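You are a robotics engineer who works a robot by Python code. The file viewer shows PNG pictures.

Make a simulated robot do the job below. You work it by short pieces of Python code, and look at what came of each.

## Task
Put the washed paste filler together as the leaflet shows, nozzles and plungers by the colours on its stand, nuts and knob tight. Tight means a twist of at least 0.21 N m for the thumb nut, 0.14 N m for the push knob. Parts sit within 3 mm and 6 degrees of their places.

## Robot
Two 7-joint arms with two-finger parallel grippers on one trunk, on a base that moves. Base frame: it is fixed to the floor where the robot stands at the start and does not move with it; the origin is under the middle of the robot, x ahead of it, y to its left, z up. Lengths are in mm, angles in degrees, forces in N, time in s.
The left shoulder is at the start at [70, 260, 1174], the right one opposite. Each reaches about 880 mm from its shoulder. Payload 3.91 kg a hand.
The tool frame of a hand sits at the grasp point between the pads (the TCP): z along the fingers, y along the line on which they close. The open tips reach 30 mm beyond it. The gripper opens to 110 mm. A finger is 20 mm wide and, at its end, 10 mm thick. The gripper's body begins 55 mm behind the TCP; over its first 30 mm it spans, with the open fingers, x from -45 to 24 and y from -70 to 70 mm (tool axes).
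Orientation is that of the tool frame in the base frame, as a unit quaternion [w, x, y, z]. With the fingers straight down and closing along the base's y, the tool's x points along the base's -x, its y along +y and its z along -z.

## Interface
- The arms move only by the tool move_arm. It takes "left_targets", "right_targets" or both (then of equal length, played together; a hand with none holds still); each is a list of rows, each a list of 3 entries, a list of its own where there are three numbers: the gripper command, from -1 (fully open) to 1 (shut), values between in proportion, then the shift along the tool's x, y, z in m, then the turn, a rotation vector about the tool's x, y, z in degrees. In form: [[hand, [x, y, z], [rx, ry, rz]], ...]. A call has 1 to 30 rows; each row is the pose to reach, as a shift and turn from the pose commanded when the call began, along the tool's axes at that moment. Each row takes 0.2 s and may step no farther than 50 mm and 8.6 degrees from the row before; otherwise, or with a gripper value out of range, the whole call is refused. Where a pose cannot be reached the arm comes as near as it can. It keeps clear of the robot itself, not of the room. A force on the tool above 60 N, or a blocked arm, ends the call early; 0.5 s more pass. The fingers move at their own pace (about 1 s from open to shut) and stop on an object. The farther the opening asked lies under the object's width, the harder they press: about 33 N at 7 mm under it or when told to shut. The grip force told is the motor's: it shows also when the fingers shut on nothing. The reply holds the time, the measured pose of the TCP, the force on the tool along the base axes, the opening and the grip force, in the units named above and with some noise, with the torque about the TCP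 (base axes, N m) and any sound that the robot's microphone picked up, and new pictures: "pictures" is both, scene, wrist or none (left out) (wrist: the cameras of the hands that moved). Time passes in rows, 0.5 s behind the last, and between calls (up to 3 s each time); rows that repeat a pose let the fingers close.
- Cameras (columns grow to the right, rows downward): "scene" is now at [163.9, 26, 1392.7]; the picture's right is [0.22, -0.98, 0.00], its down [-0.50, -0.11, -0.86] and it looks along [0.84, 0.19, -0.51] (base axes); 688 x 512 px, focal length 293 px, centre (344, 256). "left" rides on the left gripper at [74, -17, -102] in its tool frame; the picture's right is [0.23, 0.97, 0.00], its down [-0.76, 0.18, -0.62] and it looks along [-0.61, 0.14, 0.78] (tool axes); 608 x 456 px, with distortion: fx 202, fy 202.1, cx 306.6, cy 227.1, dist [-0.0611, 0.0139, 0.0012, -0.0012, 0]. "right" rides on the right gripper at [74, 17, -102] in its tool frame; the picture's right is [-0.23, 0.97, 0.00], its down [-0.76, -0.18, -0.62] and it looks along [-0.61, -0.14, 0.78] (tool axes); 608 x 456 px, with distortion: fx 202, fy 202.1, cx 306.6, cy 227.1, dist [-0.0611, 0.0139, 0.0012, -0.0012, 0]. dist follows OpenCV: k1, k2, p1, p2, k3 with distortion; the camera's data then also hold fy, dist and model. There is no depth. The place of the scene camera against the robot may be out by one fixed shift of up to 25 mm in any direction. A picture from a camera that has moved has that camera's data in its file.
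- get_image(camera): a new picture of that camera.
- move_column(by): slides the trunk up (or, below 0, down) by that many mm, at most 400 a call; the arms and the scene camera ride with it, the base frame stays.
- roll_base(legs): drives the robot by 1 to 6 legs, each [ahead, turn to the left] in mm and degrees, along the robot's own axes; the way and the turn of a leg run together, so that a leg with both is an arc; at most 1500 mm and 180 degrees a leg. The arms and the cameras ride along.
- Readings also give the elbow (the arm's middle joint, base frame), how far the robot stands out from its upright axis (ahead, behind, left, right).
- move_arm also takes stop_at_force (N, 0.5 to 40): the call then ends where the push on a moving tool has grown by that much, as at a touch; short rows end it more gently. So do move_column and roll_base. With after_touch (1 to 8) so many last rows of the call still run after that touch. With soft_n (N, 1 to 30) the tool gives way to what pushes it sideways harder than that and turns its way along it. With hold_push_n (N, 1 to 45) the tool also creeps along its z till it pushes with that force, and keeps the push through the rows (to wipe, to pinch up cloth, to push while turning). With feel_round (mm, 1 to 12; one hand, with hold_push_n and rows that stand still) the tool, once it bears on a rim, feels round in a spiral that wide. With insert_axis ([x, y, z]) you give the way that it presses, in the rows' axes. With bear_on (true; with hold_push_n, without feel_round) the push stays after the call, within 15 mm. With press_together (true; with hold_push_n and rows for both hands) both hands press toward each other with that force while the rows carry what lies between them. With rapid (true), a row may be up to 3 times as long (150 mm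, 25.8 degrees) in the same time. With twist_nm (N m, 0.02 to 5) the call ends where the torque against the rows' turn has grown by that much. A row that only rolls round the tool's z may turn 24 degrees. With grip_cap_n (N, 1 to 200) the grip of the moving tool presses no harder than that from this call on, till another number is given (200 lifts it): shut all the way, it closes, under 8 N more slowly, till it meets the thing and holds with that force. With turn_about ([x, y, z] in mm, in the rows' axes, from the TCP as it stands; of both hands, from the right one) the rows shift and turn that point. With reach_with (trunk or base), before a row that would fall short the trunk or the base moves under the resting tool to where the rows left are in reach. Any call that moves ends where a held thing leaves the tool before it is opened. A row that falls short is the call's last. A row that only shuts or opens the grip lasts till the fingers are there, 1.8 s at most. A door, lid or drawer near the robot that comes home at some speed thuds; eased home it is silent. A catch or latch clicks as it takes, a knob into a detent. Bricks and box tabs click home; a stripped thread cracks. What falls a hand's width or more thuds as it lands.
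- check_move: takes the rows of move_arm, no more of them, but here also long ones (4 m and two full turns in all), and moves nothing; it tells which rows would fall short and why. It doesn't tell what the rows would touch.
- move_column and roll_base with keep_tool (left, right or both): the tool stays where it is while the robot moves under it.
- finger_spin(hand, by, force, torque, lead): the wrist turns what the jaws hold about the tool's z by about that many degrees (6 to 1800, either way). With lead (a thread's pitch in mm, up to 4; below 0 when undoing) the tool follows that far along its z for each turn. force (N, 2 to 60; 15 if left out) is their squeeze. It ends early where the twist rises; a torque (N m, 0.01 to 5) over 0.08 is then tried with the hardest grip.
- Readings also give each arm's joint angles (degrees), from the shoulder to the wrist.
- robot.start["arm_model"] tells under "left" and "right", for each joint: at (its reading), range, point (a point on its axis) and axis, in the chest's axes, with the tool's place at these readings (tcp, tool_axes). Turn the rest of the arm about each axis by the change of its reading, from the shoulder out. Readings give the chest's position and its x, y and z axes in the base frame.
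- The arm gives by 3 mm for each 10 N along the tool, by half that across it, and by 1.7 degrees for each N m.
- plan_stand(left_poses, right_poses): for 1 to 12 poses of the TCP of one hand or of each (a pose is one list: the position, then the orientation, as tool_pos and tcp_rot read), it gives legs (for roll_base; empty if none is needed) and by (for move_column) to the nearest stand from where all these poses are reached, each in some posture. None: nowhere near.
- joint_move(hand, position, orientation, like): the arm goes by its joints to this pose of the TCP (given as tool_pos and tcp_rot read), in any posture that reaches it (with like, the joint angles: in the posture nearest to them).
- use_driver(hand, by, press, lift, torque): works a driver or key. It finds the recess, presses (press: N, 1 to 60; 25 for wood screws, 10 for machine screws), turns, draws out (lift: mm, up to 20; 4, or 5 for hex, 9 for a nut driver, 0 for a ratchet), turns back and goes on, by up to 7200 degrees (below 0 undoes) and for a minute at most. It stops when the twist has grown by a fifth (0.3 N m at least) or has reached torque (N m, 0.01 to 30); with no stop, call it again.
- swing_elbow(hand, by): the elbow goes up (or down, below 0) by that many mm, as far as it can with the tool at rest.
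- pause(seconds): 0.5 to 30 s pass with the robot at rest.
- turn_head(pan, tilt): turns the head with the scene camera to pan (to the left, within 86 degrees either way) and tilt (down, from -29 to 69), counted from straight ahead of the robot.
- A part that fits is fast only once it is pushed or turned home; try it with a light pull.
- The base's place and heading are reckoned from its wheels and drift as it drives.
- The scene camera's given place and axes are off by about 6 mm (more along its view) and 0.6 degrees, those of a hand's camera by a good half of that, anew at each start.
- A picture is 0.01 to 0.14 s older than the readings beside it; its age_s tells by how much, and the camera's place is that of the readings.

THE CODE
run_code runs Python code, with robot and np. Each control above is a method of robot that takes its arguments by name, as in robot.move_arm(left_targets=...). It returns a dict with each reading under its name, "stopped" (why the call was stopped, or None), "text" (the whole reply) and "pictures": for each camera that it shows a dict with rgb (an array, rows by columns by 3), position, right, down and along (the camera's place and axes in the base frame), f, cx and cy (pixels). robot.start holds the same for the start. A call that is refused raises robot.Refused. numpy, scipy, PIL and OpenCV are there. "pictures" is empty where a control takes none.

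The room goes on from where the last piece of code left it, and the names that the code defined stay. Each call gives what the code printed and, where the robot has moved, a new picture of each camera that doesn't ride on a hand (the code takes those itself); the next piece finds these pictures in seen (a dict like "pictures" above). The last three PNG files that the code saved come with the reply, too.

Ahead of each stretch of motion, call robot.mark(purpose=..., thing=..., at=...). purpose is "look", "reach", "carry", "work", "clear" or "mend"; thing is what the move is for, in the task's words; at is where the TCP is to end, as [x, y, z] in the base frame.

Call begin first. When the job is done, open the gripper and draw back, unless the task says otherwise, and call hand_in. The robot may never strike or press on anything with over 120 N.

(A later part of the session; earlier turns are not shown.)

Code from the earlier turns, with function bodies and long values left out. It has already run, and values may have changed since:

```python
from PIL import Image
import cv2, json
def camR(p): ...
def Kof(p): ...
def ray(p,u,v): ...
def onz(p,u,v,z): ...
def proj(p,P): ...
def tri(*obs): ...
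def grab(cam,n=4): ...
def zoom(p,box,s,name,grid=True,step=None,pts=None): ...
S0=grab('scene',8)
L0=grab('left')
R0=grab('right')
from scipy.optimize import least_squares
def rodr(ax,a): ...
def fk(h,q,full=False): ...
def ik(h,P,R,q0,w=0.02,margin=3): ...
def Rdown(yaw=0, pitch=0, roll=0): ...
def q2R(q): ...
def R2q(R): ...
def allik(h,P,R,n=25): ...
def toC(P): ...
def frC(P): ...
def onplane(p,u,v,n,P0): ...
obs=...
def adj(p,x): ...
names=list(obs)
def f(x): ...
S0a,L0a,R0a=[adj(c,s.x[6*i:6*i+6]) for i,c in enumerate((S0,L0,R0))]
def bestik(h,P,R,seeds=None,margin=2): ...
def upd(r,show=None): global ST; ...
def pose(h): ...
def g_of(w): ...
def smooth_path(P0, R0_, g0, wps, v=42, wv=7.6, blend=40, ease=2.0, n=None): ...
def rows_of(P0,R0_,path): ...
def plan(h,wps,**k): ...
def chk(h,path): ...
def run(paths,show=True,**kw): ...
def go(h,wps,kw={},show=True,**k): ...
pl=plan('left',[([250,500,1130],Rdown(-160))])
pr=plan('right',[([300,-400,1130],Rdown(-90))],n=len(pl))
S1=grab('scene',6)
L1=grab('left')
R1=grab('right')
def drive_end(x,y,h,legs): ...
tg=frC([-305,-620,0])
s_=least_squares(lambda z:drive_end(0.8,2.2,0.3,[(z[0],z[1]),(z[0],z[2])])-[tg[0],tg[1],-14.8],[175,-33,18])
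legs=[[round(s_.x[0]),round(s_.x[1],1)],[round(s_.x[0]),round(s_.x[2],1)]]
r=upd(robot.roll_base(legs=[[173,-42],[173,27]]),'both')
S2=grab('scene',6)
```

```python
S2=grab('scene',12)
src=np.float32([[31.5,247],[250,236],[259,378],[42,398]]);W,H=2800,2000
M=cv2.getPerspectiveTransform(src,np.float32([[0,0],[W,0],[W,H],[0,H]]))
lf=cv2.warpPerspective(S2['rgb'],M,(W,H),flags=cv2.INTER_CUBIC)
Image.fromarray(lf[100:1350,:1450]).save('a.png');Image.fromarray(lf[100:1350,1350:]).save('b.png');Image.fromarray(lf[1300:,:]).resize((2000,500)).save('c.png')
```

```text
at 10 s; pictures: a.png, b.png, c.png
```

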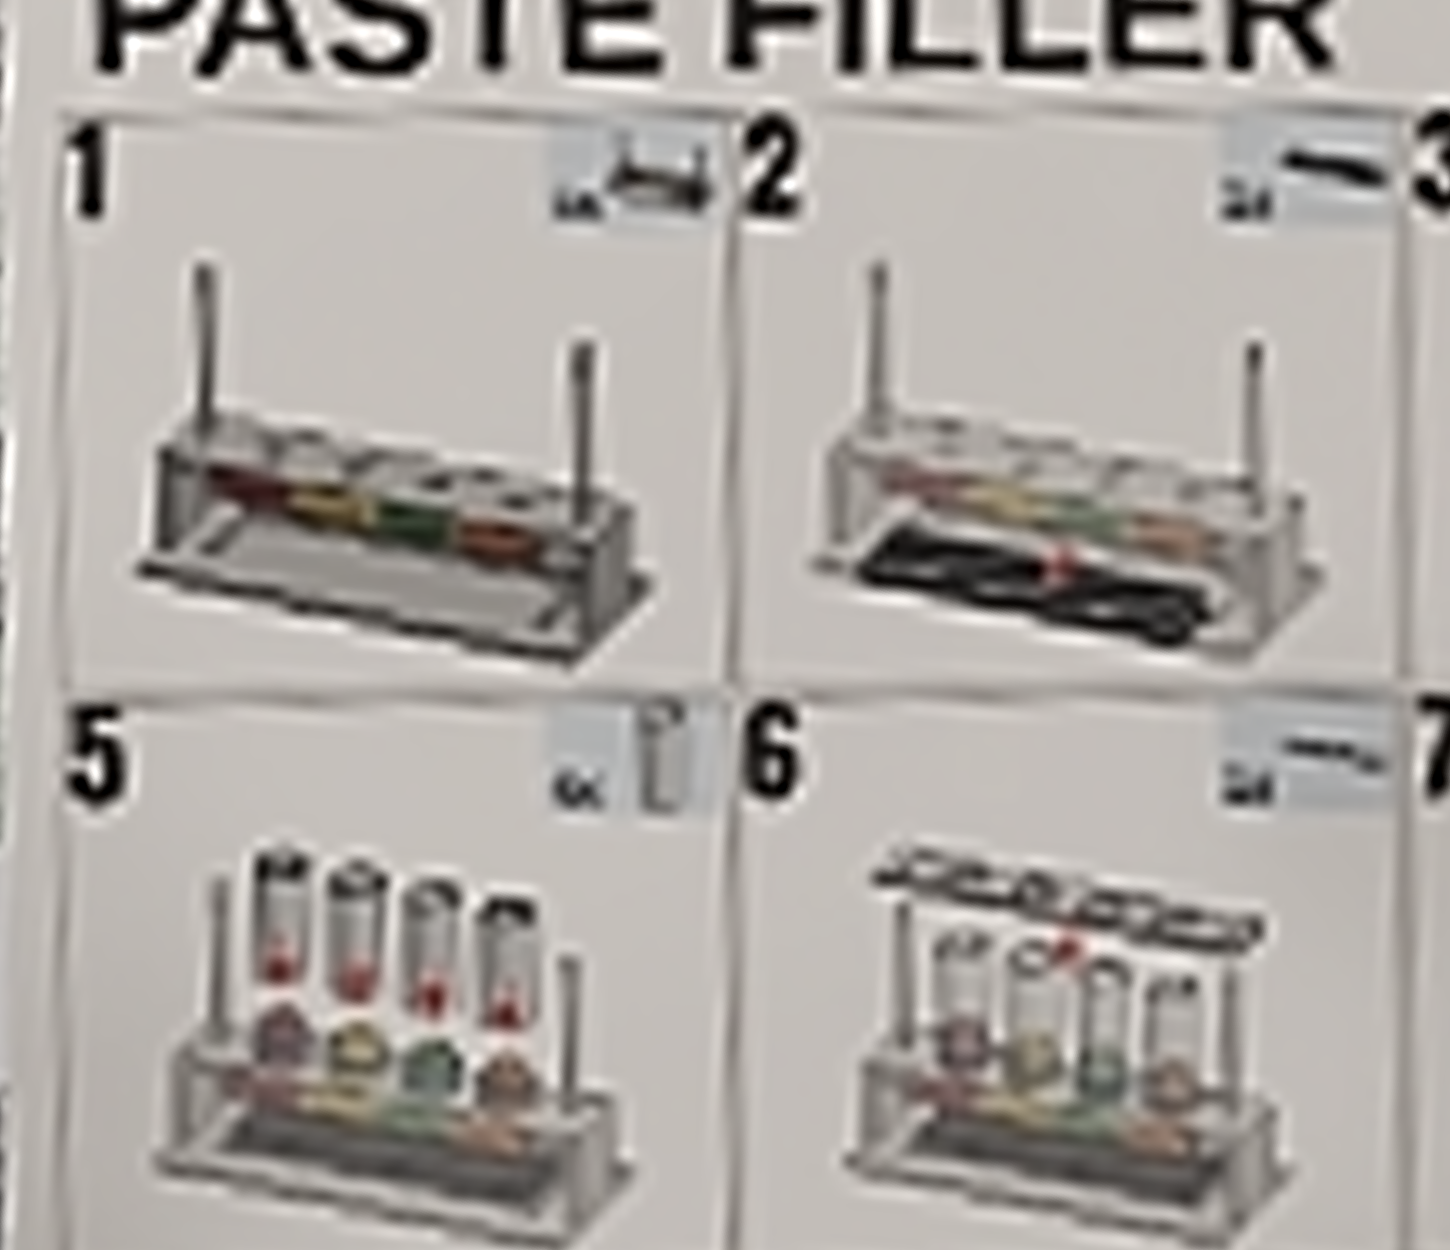

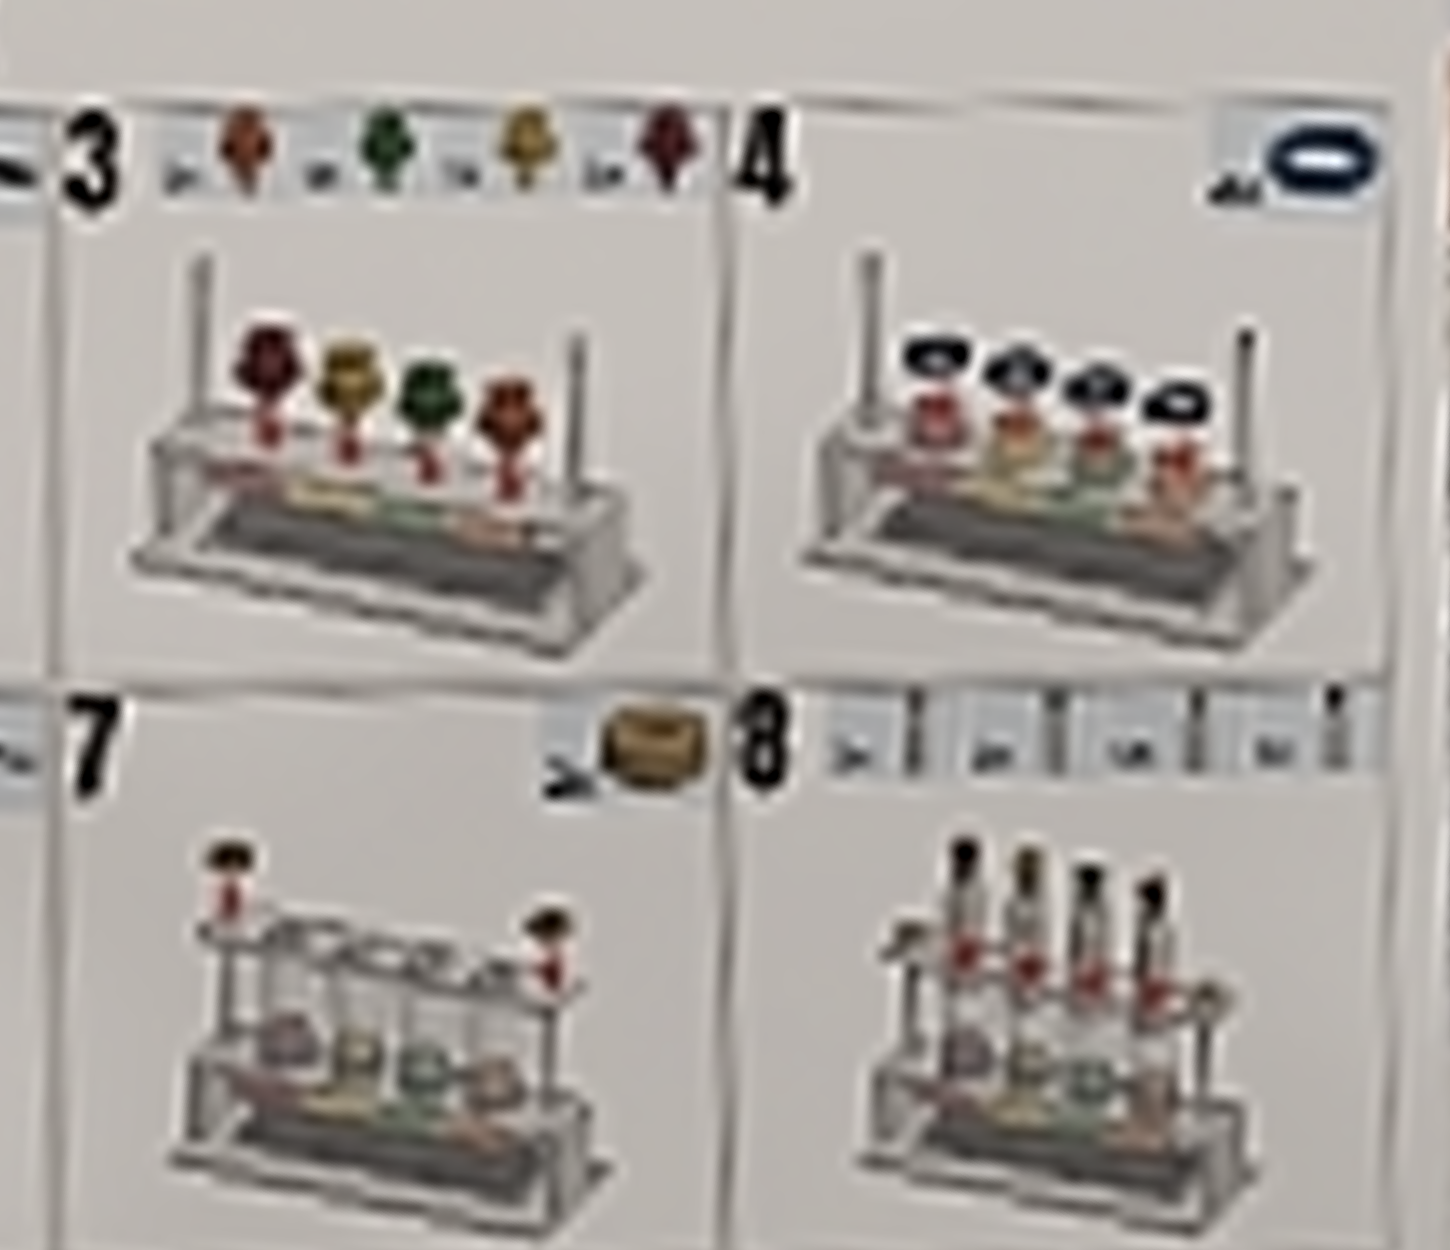

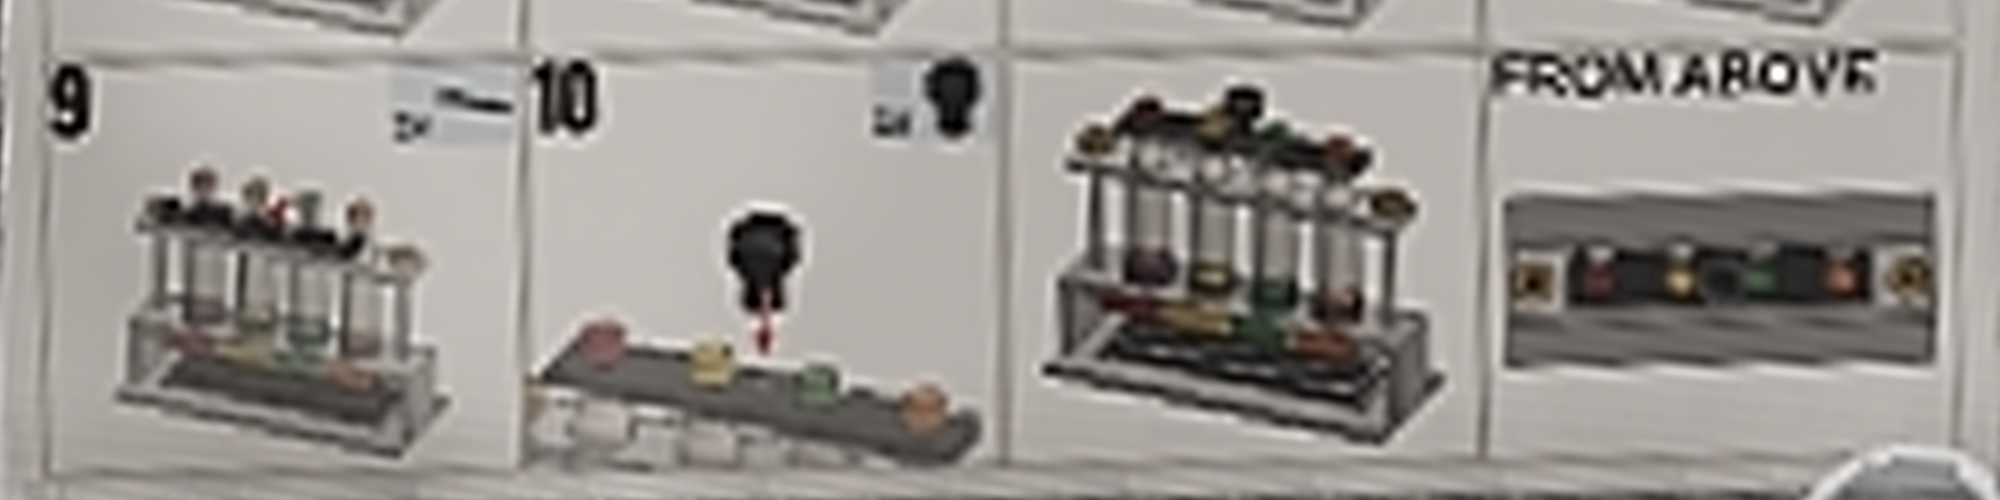

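```python
robot.mark(purpose='look',thing='parts of the paste filler',at=[679,271,1130])
r=upd(robot.turn_head(pan=38,tilt=52),'both')
S3=grab('scene',8);L3=grab('left');R3=grab('right')
print({k:v for k,v in S3.items() if k!='rgb'})
zoom(S3,(0,60,688,460),2.7,'a.png')
Image.fromarray(np.hstack([L3['rgb'],R3['rgb']])).resize((1824,684),Image.BICUBIC).save('b.png')
```

```text
left pos [679.9, 271.6, 1130.3] F [0.4, 0.5, -1.1] T [-0.01, -0.04, 0.0] w 110.0 g 0.0 q [22, 134, -11, 134, -69, 39, -32]
right pos [498.4, -609.3, 1128.5] F [-0.5, 0.1, 0.6] T [0.01, 0.03, 0.02] w 110.2 g 0.0 q [170, 60, -135, 141, -83, 42, -112]
  t 11.1 stopped: None []
{'position': array([ 444.3, -122.6, 1353.6]), 'right': array([ 0.39, -0.92, -0.  ]), 'down': array([-0.72, -0.31, -0.62]), 'along': array([ 0.57,  0.24, -0.79]), 'f': 293.3, 'cx': 344.0, 'cy': 256.0, 'age_s': 0.019}
at 11 s; pictures: scene, a.png, b.png
```

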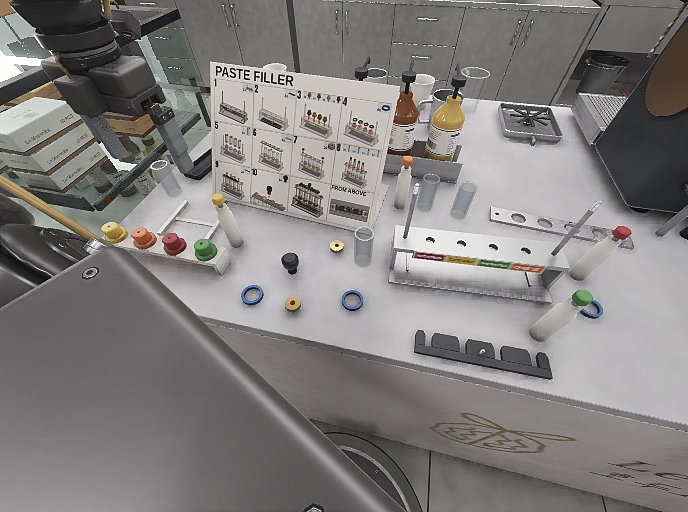

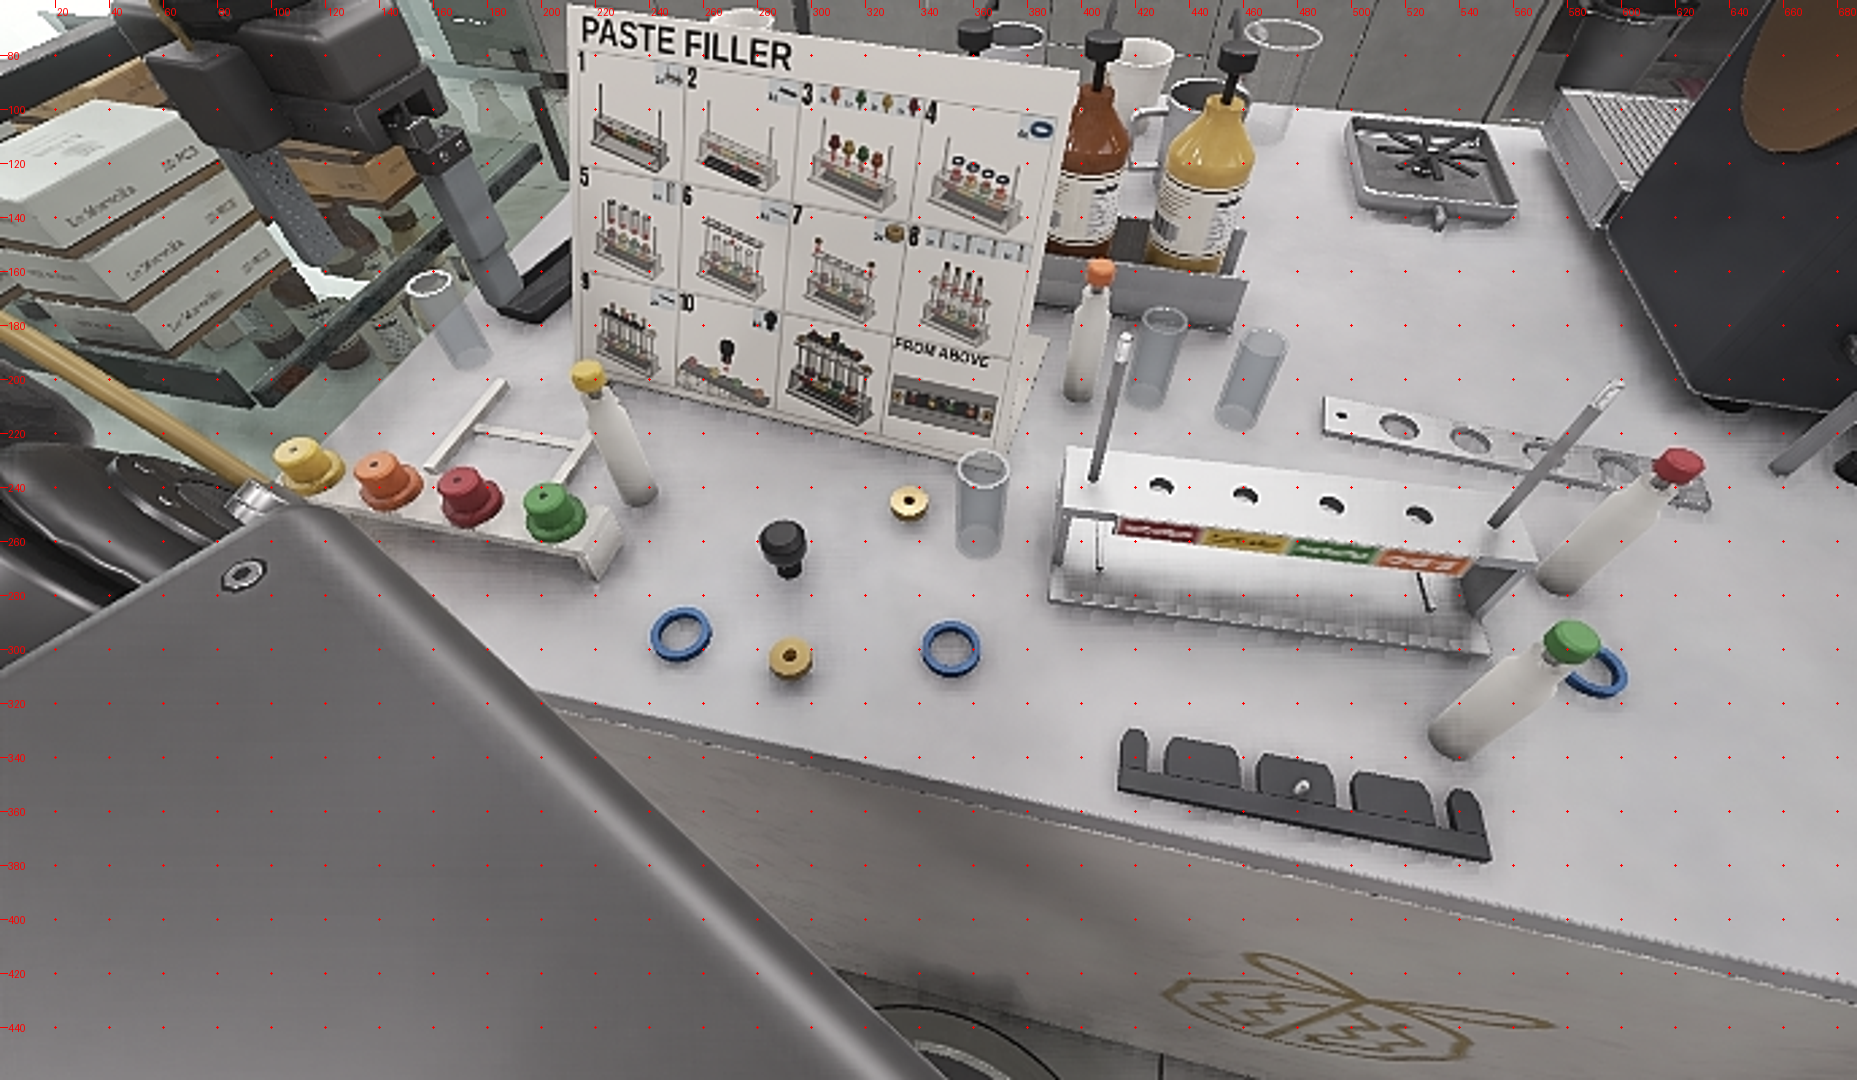

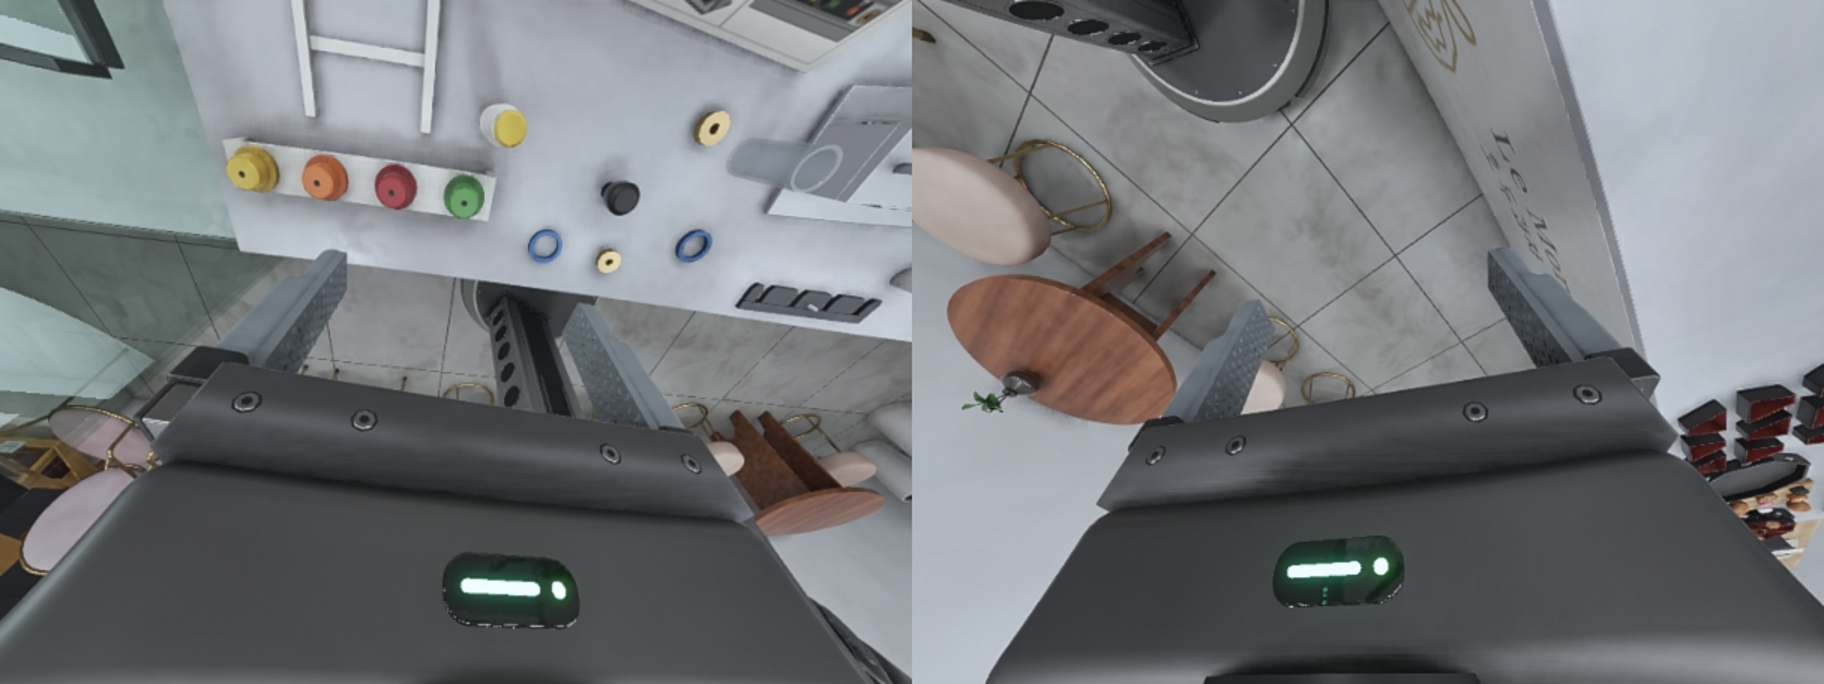

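```python
zoom(S3,(380,140,650,390),6.5,'a.png');zoom(S3,(90,50,400,320),5.5,'b.png');zoom(L3,(130,0,608,230),4,'c.png')
```

```text
at 11 s; pictures: a.png, b.png, c.png
```

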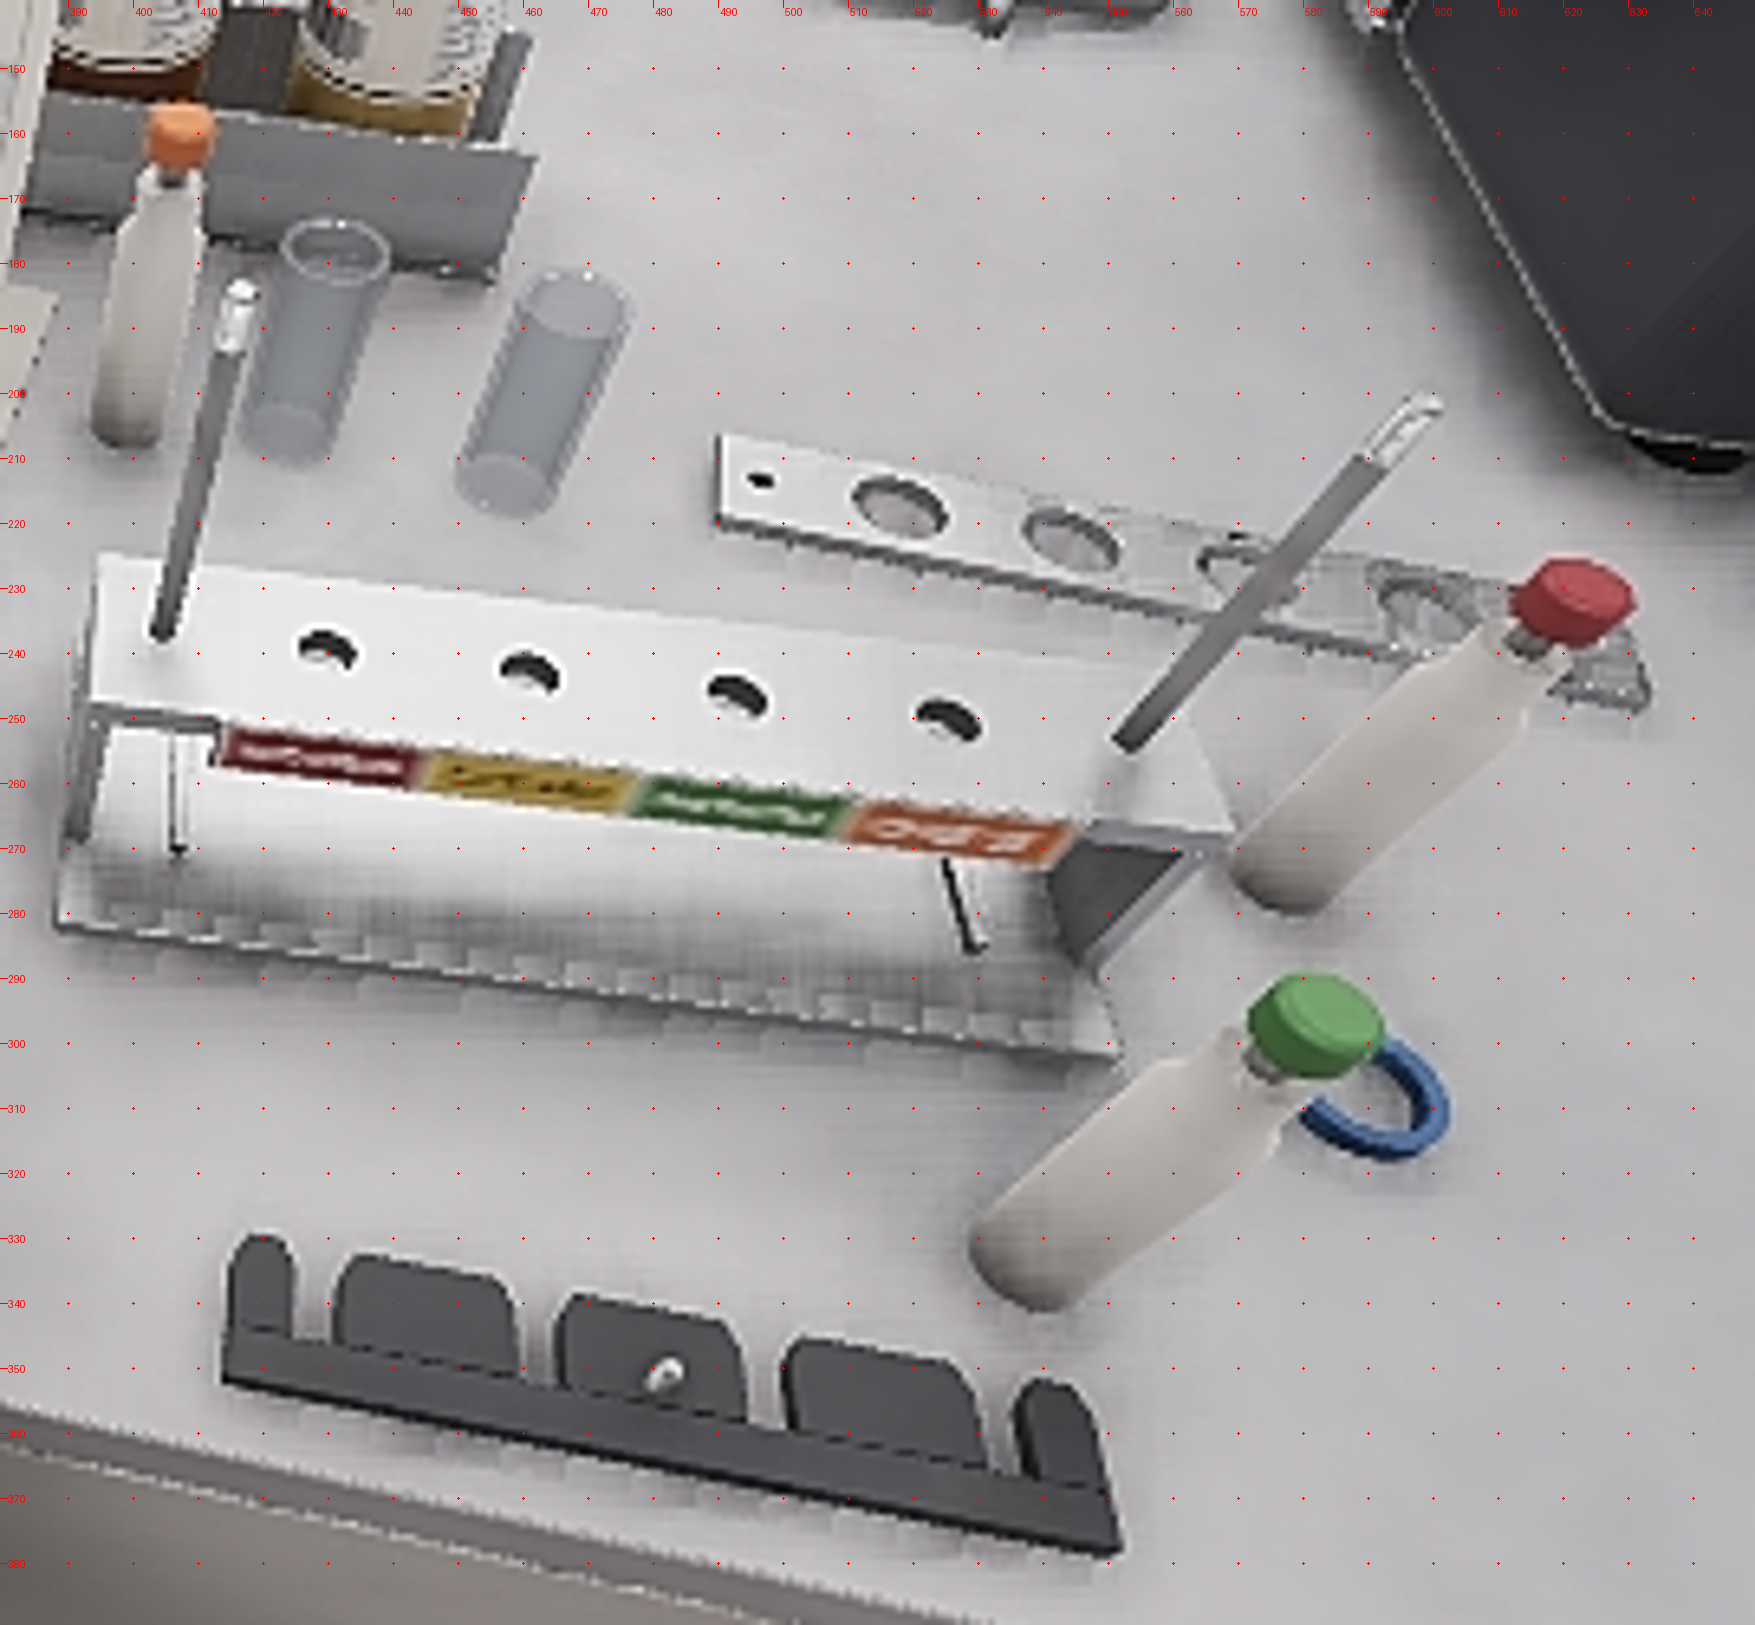

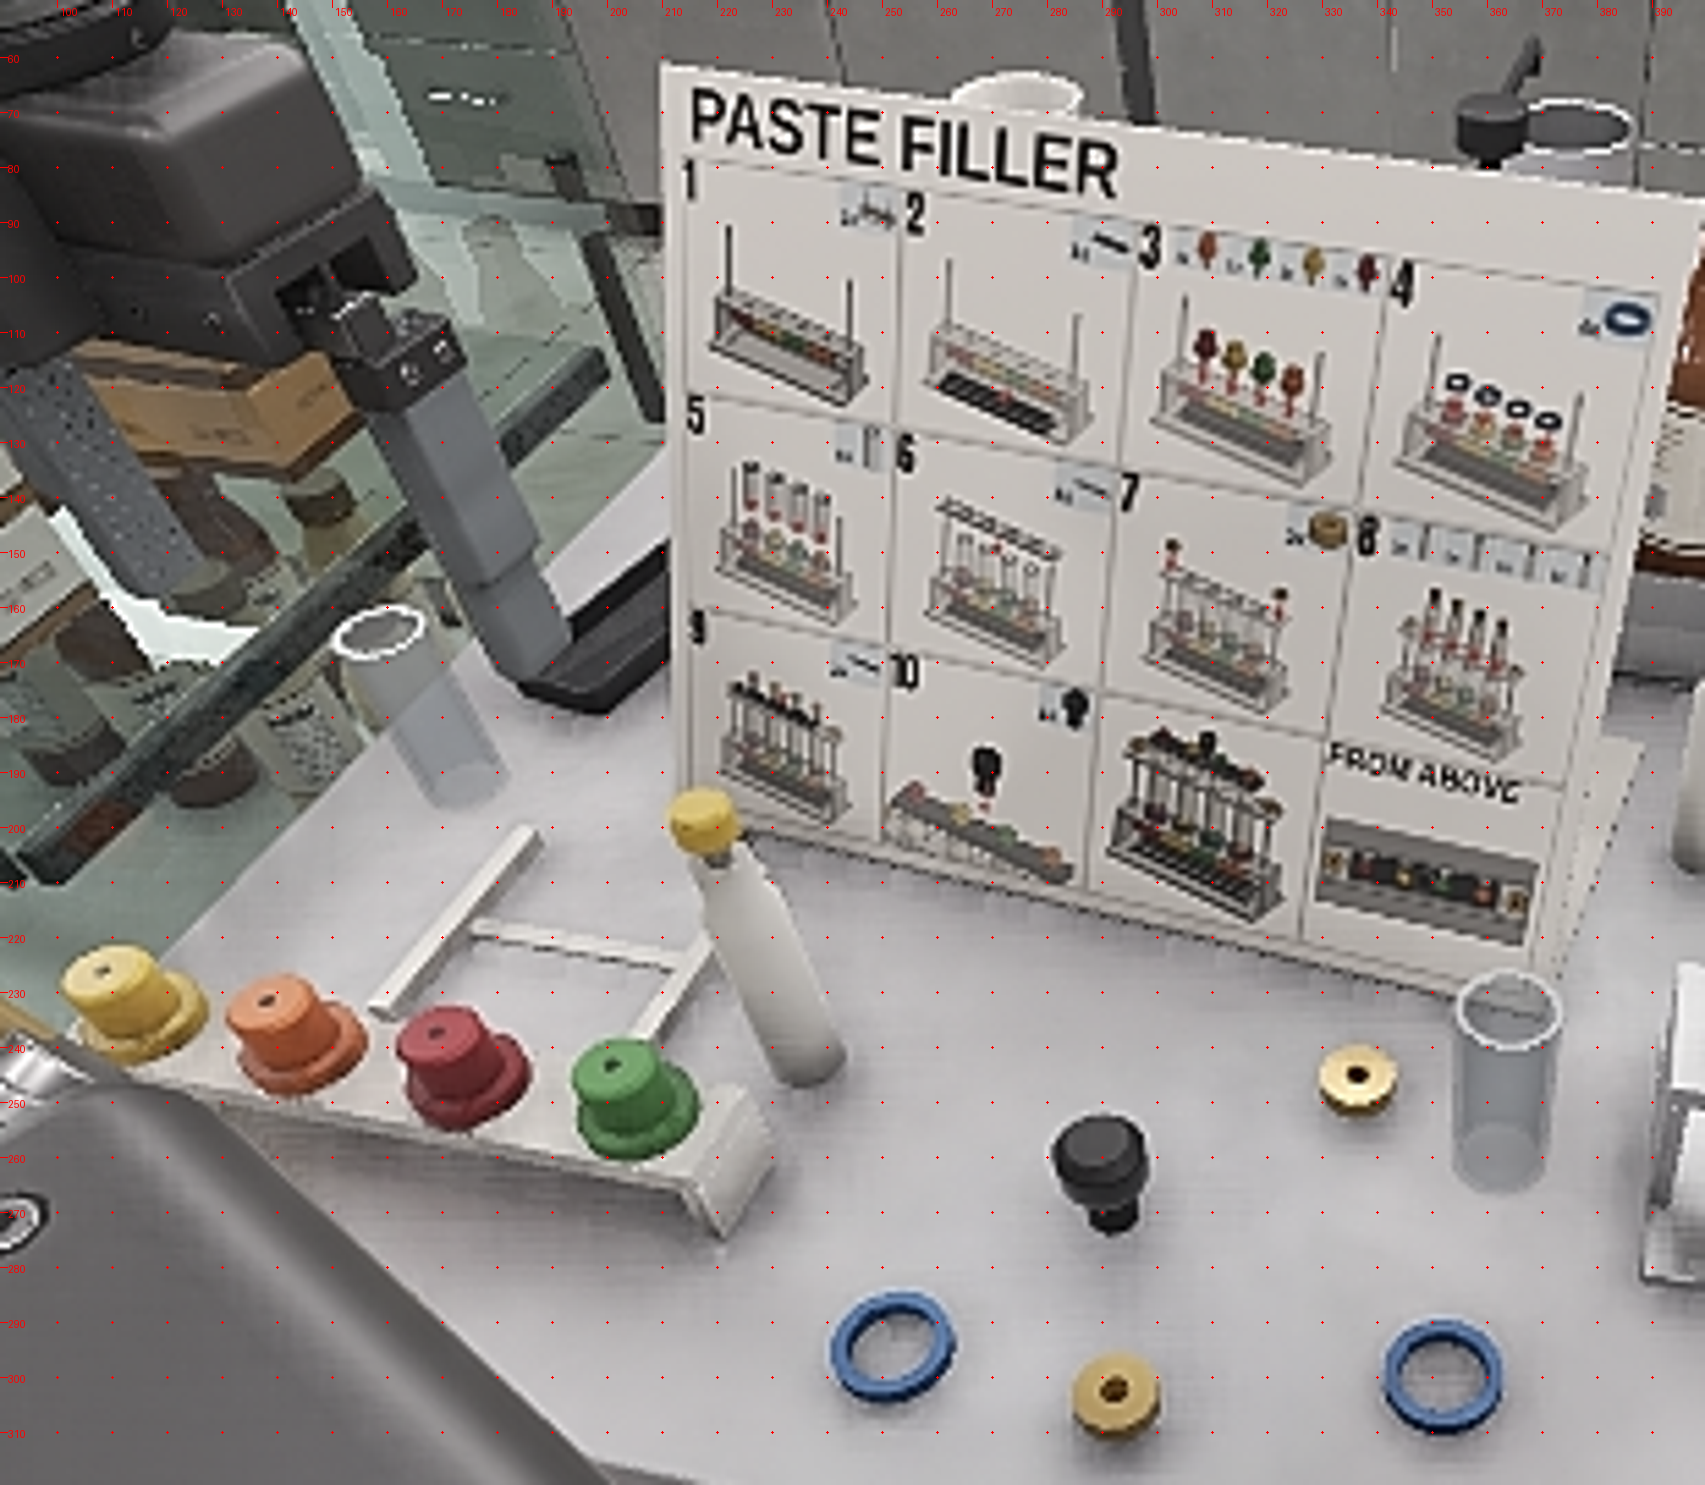

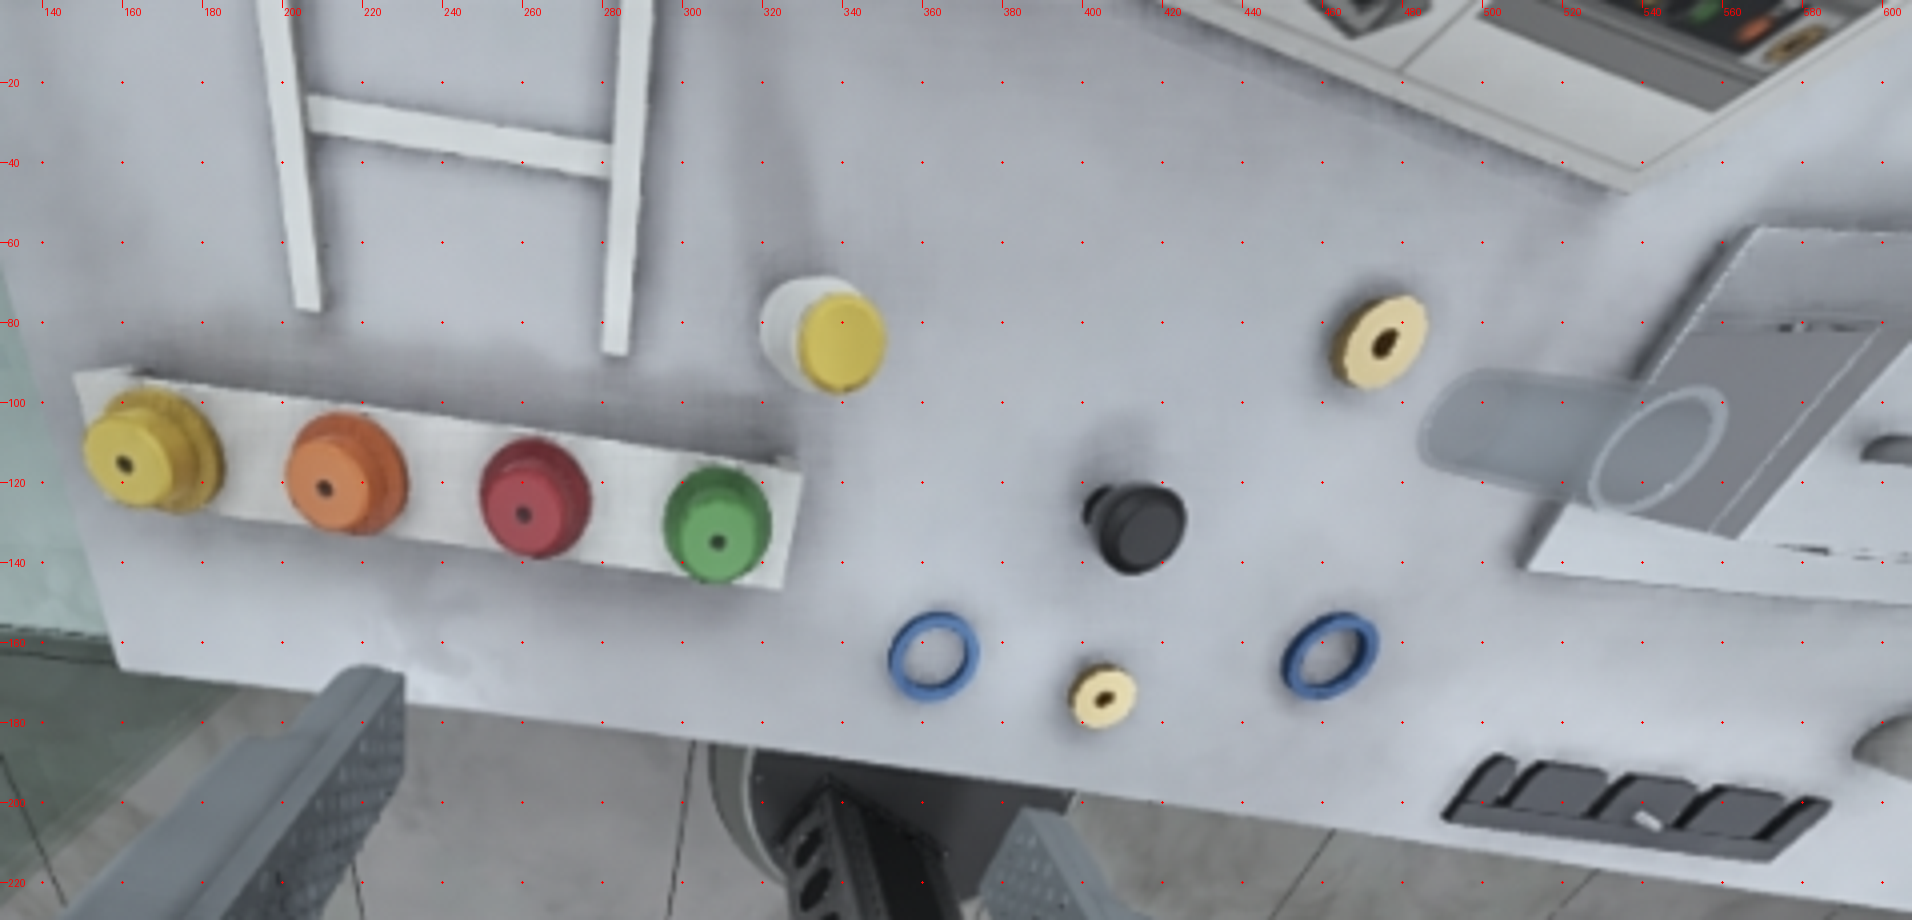

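```python
from scipy.sparse import lil_matrix
PIC={}  # name -> (picture, cam, stand)
STANDS={0:np.array([0.8,2.2,0.3]),1:np.array([311.0,-143.6,-15.1])}
for n,p,c,s_ in (('S0',S0,'scene',0),('S1',S1,'scene',0),('L0',L0,'left',0),('R0',R0,'right',0),('S2',S2,'scene',1),('S3',S3,'scene',1),('L3',L3,'left',1)): PIC[n]=(p,c,s_)
OBS={}
def addobs(pic,sig=0.5,**pts):
    for n,uv in pts.items(): OBS.setdefault(n,{})[pic]=(np.array(uv,float),sig)
for n in names:
    if n in('oT','barL','barR','sFL','cc'): continue
    for pic,uv in zip(('S0','L0','R0'),obs[n]):
        if uv: addobs(pic,0.7,**{n:uv})
addobs('S0',0.6,oT=(232.6,304),b1=(230.5,257.8),pY=(299.9,268.4),knob=(357,309.8),b2=(409.8,284),lTL=(276,185.6),lTR=(412,190.5),lBL=(270.6,280.6),trNRb=(252,270),Hf=(249,285),cc=(160,358.5))
addobs('L0',0.7,cc=(297,202),sFL=(43,242));addobs('R0',0.7,sFL=(349.5,247.5))
addobs('S1',0.5,pLb=(438.3,282.8),pLt=(446.3,241.7),pRb=(539.2,281.3),pRt=(555.3,240.2),h1=(456.2,282.8),h2=(477.7,282.7),h3=(499.3,282.3),h4=(520.8,282),dBL=(428.2,278.3),dFL=(434,290.7),dFR=(552.8,288.5),sFL=(433.3,319.5),sFR=(550.3,316.7),pO=(421.7,234.5),pG=(571.3,295),pR=(574.3,259.7),b3=(437.5,247.3),b4=(464.8,250),plL=(486.8,268.3),stud=(521.5,351.5),barL=(473.7,361.5),barR=(574.8,362.8),railL=(443.3,309.8),railR=(531.5,307.8))
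addobs('S2',0.7,lTL=(31.5,247),lTR=(250,236),lBL=(42,398.5),pLt=(285.7,320.7),pRt=(430.3,291.8),b3=(304.5,302.2),b4=(338.3,301.4),pO=(276.4,291.4))
addobs('S3',0.5,pLb=(404.4,236.7),pLt=(416.6,184.1),pRb=(553,253.7),pRt=(598.7,201.5),h1=(430,239.8),h2=(461,243.3),h3=(492.9,246.9),h4=(525.3,250.6),dBL=(394.6,224.6),dFL=(393.3,247.5),dFR=(569.5,267.5),sFL=(388.3,281.2),sFR=(551.8,301.3),railL=(406.9,270),railR=(529.8,284.9),pO=(407.7,157.7),pG=(582.6,295.2),pR=(622.6,229.8),b3=(431,178),b4=(467.7,186.1),plL=(496.6,213.5),stud=(482.6,350),barL=(413.7,351),barR=(552.3,377.2),
 yT=(108.4,226),oT=(138,231.5),rT=(168.8,237.3),gT=(200.6,243.1),nut1=(292,302),nut2=(336.4,244.8),ring1=(251.7,293.7),ring2=(351.9,299),knob=(289.5,258.6),pY=(217,196.8),b2=(363.7,233.1),b1=(158.2,164.4),lTL=(209.7,61),lTR=(399.1,85.8),Hn=(158.4,232.8),Hf=(186,200.8),trNRb=(199.5,179.3))
addobs('L3',0.5,yT=(160.8,115.5),oT=(210.8,121.5),rT=(260.3,128),gT=(309,135),nut1=(405.5,174.3),nut2=(475.8,85),ring1=(363.3,164),ring2=(462.8,163.8),knob=(416.5,133.3),pY=(340.3,86),b2=(544,111.8),stud=(543.8,206),barL=(491.3,204.5),barR=(572,215),sFL=(511.5,141.8),dFL=(562.8,134.3),cc=(159.5,166.8),Hn=(206.8,76.5))
CAL=dict(scene=np.zeros(6),left=np.zeros(6),right=np.zeros(6),shift=np.zeros(3)); SC={0:np.zeros(3),1:np.zeros(3)}; CUR=1
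def corr(p,cam,st=None,cal=None,sc=None):
    cal=cal or CAL;sc=sc or SC;st=CUR if st is None else st
    q=adj(p,cal[cam])
    if cam=='scene': q['position']=q['position']+rodr([0,0,1],np.radians(STANDS[st][2]))@cal['shift']
    if st!=CUR:
        Rz=rodr([0,0,1],np.radians(sc[st][2]));o=np.r_[STANDS[st][:2],0]
        q['position']=Rz@(q['position']-o)+o+np.r_[sc[st][:2],0]
        for k in('right','down','along'): q[k]=Rz@q[k]
    return q
def cp(n): return corr(*PIC[n])
PT={}
EXTRA=[]  # functions (PT dict, cal) -> residuals
def bundle(show=True):
    global CAL
    ns=[n for n in OBS if len(OBS[n])>1];sts=[s for s in SC if s!=CUR];pics=sorted({p for n in ns for p in OBS[n]})
    X0=np.array([tri(*[(cp(p),*uv) for p,(uv,_) in OBS[n].items()])[0] for n in ns]);k=21+3*len(sts);k2=k+3*len(pics)
    idx={p:[i for i,n in enumerate(ns) if p in OBS[n]] for p in pics}
    UV={p:np.array([OBS[ns[i]][p][0] for i in idx[p]]) for p in pics};SG={p:np.array([OBS[ns[i]][p][1] for i in idx[p]])[:,None] for p in pics}
    def un(x): return dict(scene=x[:6],left=x[6:12],right=x[12:18],shift=x[18:21]),{**{CUR:np.zeros(3)},**{s:x[21+3*i:24+3*i] for i,s in enumerate(sts)}}
    def f(x,det=False):
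        cal,sc=un(x);X=x[k2:].reshape(-1,3);r=[];D={}
        for j,p in enumerate(pics):
            c=corr(*PIC[p],cal=cal,sc=sc);c['position']=c['position']+x[k+3*j:k+3*j+3]
            e=np.atleast_2d(proj(c,X[idx[p]]))-UV[p];D[p]=e;r.append((e/SG[p]).ravel())
        if det: return D
        for e in EXTRA: r.append(np.ravel(e(dict(zip(ns,X)),cal)))
        return np.concatenate(r+[x[:3]/5,x[3:6]/.5,x[6:9]/2.5,x[9:12]/.3,x[12:15]/2.5,x[15:18]/.3,x[18:21]/12,(x[21:k].reshape(-1,3)/[10,10,1]).ravel(),x[k:k2]/.4])
    x0=np.r_[CAL['scene'],CAL['left'],CAL['right'],CAL['shift'],np.ravel([SC[s] for s in sts]),np.zeros(k2-k),X0.ravel()]
    s=least_squares(f,x0,loss='soft_l1',f_scale=1.5,x_scale='jac',max_nfev=25)
    CAL,sc=un(s.x);SC.update(sc);PT.update(zip(ns,s.x[k2:].reshape(-1,3)))
    cov=np.linalg.pinv(s.jac.T@s.jac);sd=np.sqrt(np.diag(cov))
    if show:
        print(CAL,SC);print('sd',sd[:21])
        for p,e in f(s.x,True).items():
            bad=[(ns[i],v.round(1).tolist()) for i,v in zip(idx[p],e) if np.abs(v).max()>1.3]
            print(p,'rms %.2f'%np.sqrt((e**2).mean()),bad)
    return dict(zip(ns,sd[k2:].reshape(-1,3)))
SD=bundle()
for n in PT: print(n,PT[n].round(1),toC(PT[n]).round(0),SD[n].round(1))
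```

```text
{'scene': array([ 2.46, -0.23, -0.69,  0.32, -0.15,  0.24]), 'left': array([-1.09,  2.1 ,  3.07, -0.07, -0.22, -0.24]), 'right': array([ 0.44,  0.18, -0.8 , -0.92,  0.02, -0.03]), 'shift': array([ -0.59, -11.42,  -0.12])} {0: array([-3.4 , -3.24,  0.  ]), 1: array([0., 0., 0.])}
sd [3.67 3.35 2.86 0.2  0.18 0.14 1.42 2.09 2.39 0.21 0.15 0.17 2.44 2.32 2.23 0.28 0.23 0.17 3.31 4.67 4.91]
L0 rms 0.55 [('nut2', [1.5, 0.5])]
L3 rms 0.15 []
R0 rms 0.43 [('nut2', [0.2, 1.4])]
S0 rms 0.31 []
S1 rms 0.19 []
S2 rms 0.40 []
S3 rms 0.17 []
ring2 [710.7 -36.1 856.6] [ 104. -588.  857.] [1.6 2.1 4. ]
nut1 [656.4  64.6 865.6] [  69. -479.  866.] [1.4 1.8 3.9]
ring1 [645.3 149.7 857.1] [  73. -393.  857.] [1.3 1.5 4. ]
nut2 [819.   44.5 863.3] [ 225. -528.  863.] [1.6 1.8 4. ]
yt [639.2 476.5 858.2] [125. -71. 858.] [2.5 2.1 4.5]
ot [651.  407.5 859.3] [ 124. -141.  859.] [2.4 1.7 4.3]
rt [664.6 338.5 857.9] [ 125. -211.  858.] [2.3 1.5 4.2]
gt [679.1 271.9 855. ] [ 128. -279.  855.] [6.9 5.1 8. ]
yT [640.2 475.5 922.8] [125. -72. 923.] [1.4 1.7 3.8]
rT [664.7 338.6 922.1] [ 125. -211.  922.] [1.2 1.2 3.7]
gT [677.  269.8 922.5] [ 125. -281.  923.] [1.2 1.2 3.7]
case [443.2 543.7 655.1] [-56.  30. 655.] [2.7 2.8 6.4]
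oT [652.4 407.2 922.3] [ 125. -141.  922.] [1.3 1.4 3.8]
b1 [829.5 517.4 938.6] [319. -64. 939.] [3.7 4.9 4.8]
pY [747.3 260.  986.3] [ 193. -303.  986.] [1.2 1.3 3.5]
knob [728.9 106.4 893.3] [ 147. -451.  893.] [1.3 1.6 3.9]
b2 [813.5 -18.  935.2] [ 209. -588.  935.] [1.7 2.1 3.6]
lTL [1003.1  423.5 1116.5] [ 473. -187. 1117.] [5.  4.8 3.8]
lTR [1032.2    1.9 1117.9] [ 427. -607. 1118.] [7.3 2.7 4.3]
lBL [848.7 406.9 860.1] [ 319. -176.  860.] [3.7 4.3 5.7]
trNRb [906.9 503.3 845.8] [393. -92. 846.] [5.1 5.5 6.1]
Hf [812.2 461.2 857.3] [ 292. -116.  857.] [3.8 4.6 5.5]
cc [515.5 528.9 851.2] [ 12.   3. 851.] [2.  1.9 4.2]
sFL [775.5 -88.6 859.9] [ 159. -651.  860.] [1.8 2.4 4. ]
pLb [834.8 -92.9 934.7] [ 216. -666.  935.] [4.7 2.5 5.4]
pLt [ 836.7  -93.  1057.3] [ 218. -666. 1057.] [4.2 2.5 4.1]
pRb [ 895.4 -352.9  937.8] [ 230. -932.  938.] [7.  4.8 6.5]
pRt [ 900.8 -354.6 1057.9] [ 235. -935. 1058.] [7.  4.7 5.2]
h1 [ 847.9 -139.9  932.8] [ 221. -714.  933.] [5.2 2.7 5.6]
h2 [ 862.8 -196.2  931.6] [ 226. -772.  932.] [5.6 3.1 5.8]
h3 [ 876.3 -252.5  932.1] [ 229. -830.  932.] [6.2 3.6 6.1]
h4 [ 889.7 -308.6  932.4] [ 232. -888.  932.] [6.7 4.3 6.4]
dBL [862.3 -66.4 929.7] [ 248. -645.  930.] [6.1 2.5 6.5]
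dFL [803.8 -80.6 929.4] [ 188. -648.  929.] [1.9 2.4 3.7]
dFR [ 882.6 -384.4  928.3] [ 212. -961.  928.] [6.8 5.2 6.5]
sFR [ 854.  -390.7  857.9] [ 182. -962.  858.] [5.8 5.  6.8]
pO [1007.4  -42.9  989.6] [ 395. -647.  990.] [6.2 2.4 5.1]
pG [ 775.6 -366.   985.9] [ 110. -924.  986.] [4.9 4.6 5.3]
pR [ 945.7 -438.   986.1] [  264. -1025.   986.] [9.4 6.7 6.9]
b3 [1032.6  -99.9  936.2] [ 410. -708.  936.] [7.4 2.6 6.1]
b4 [1030.7 -181.9  938.4] [ 393. -788.  938.] [7.7 3.  6.1]
plL [1061.6 -269.5  862. ] [ 408. -880.  862.] [10.2  4.2  8.3]
stud [ 699.  -277.3  868.7] [  50. -823.  869.] [2.4 3.4 4.2]
barL [ 658.2 -172.4  856. ] [  28. -713.  856.] [2.  2.9 4.2]
barR [ 702.4 -390.   856.6] [  33. -935.  857.] [2.7 4.1 4.4]
railL [ 814.1 -115.6  863.6] [ 192. -684.  864.] [4.4 2.6 5.9]
railR [ 868.3 -346.5  868.3] [ 204. -921.  868.] [6.  4.6 6.7]
Hn [697.1 438.1 861.3] [ 175. -119.  861.] [1.2 1.7 4.4]
at 11 s; pictures: none, as the robot has not moved
```

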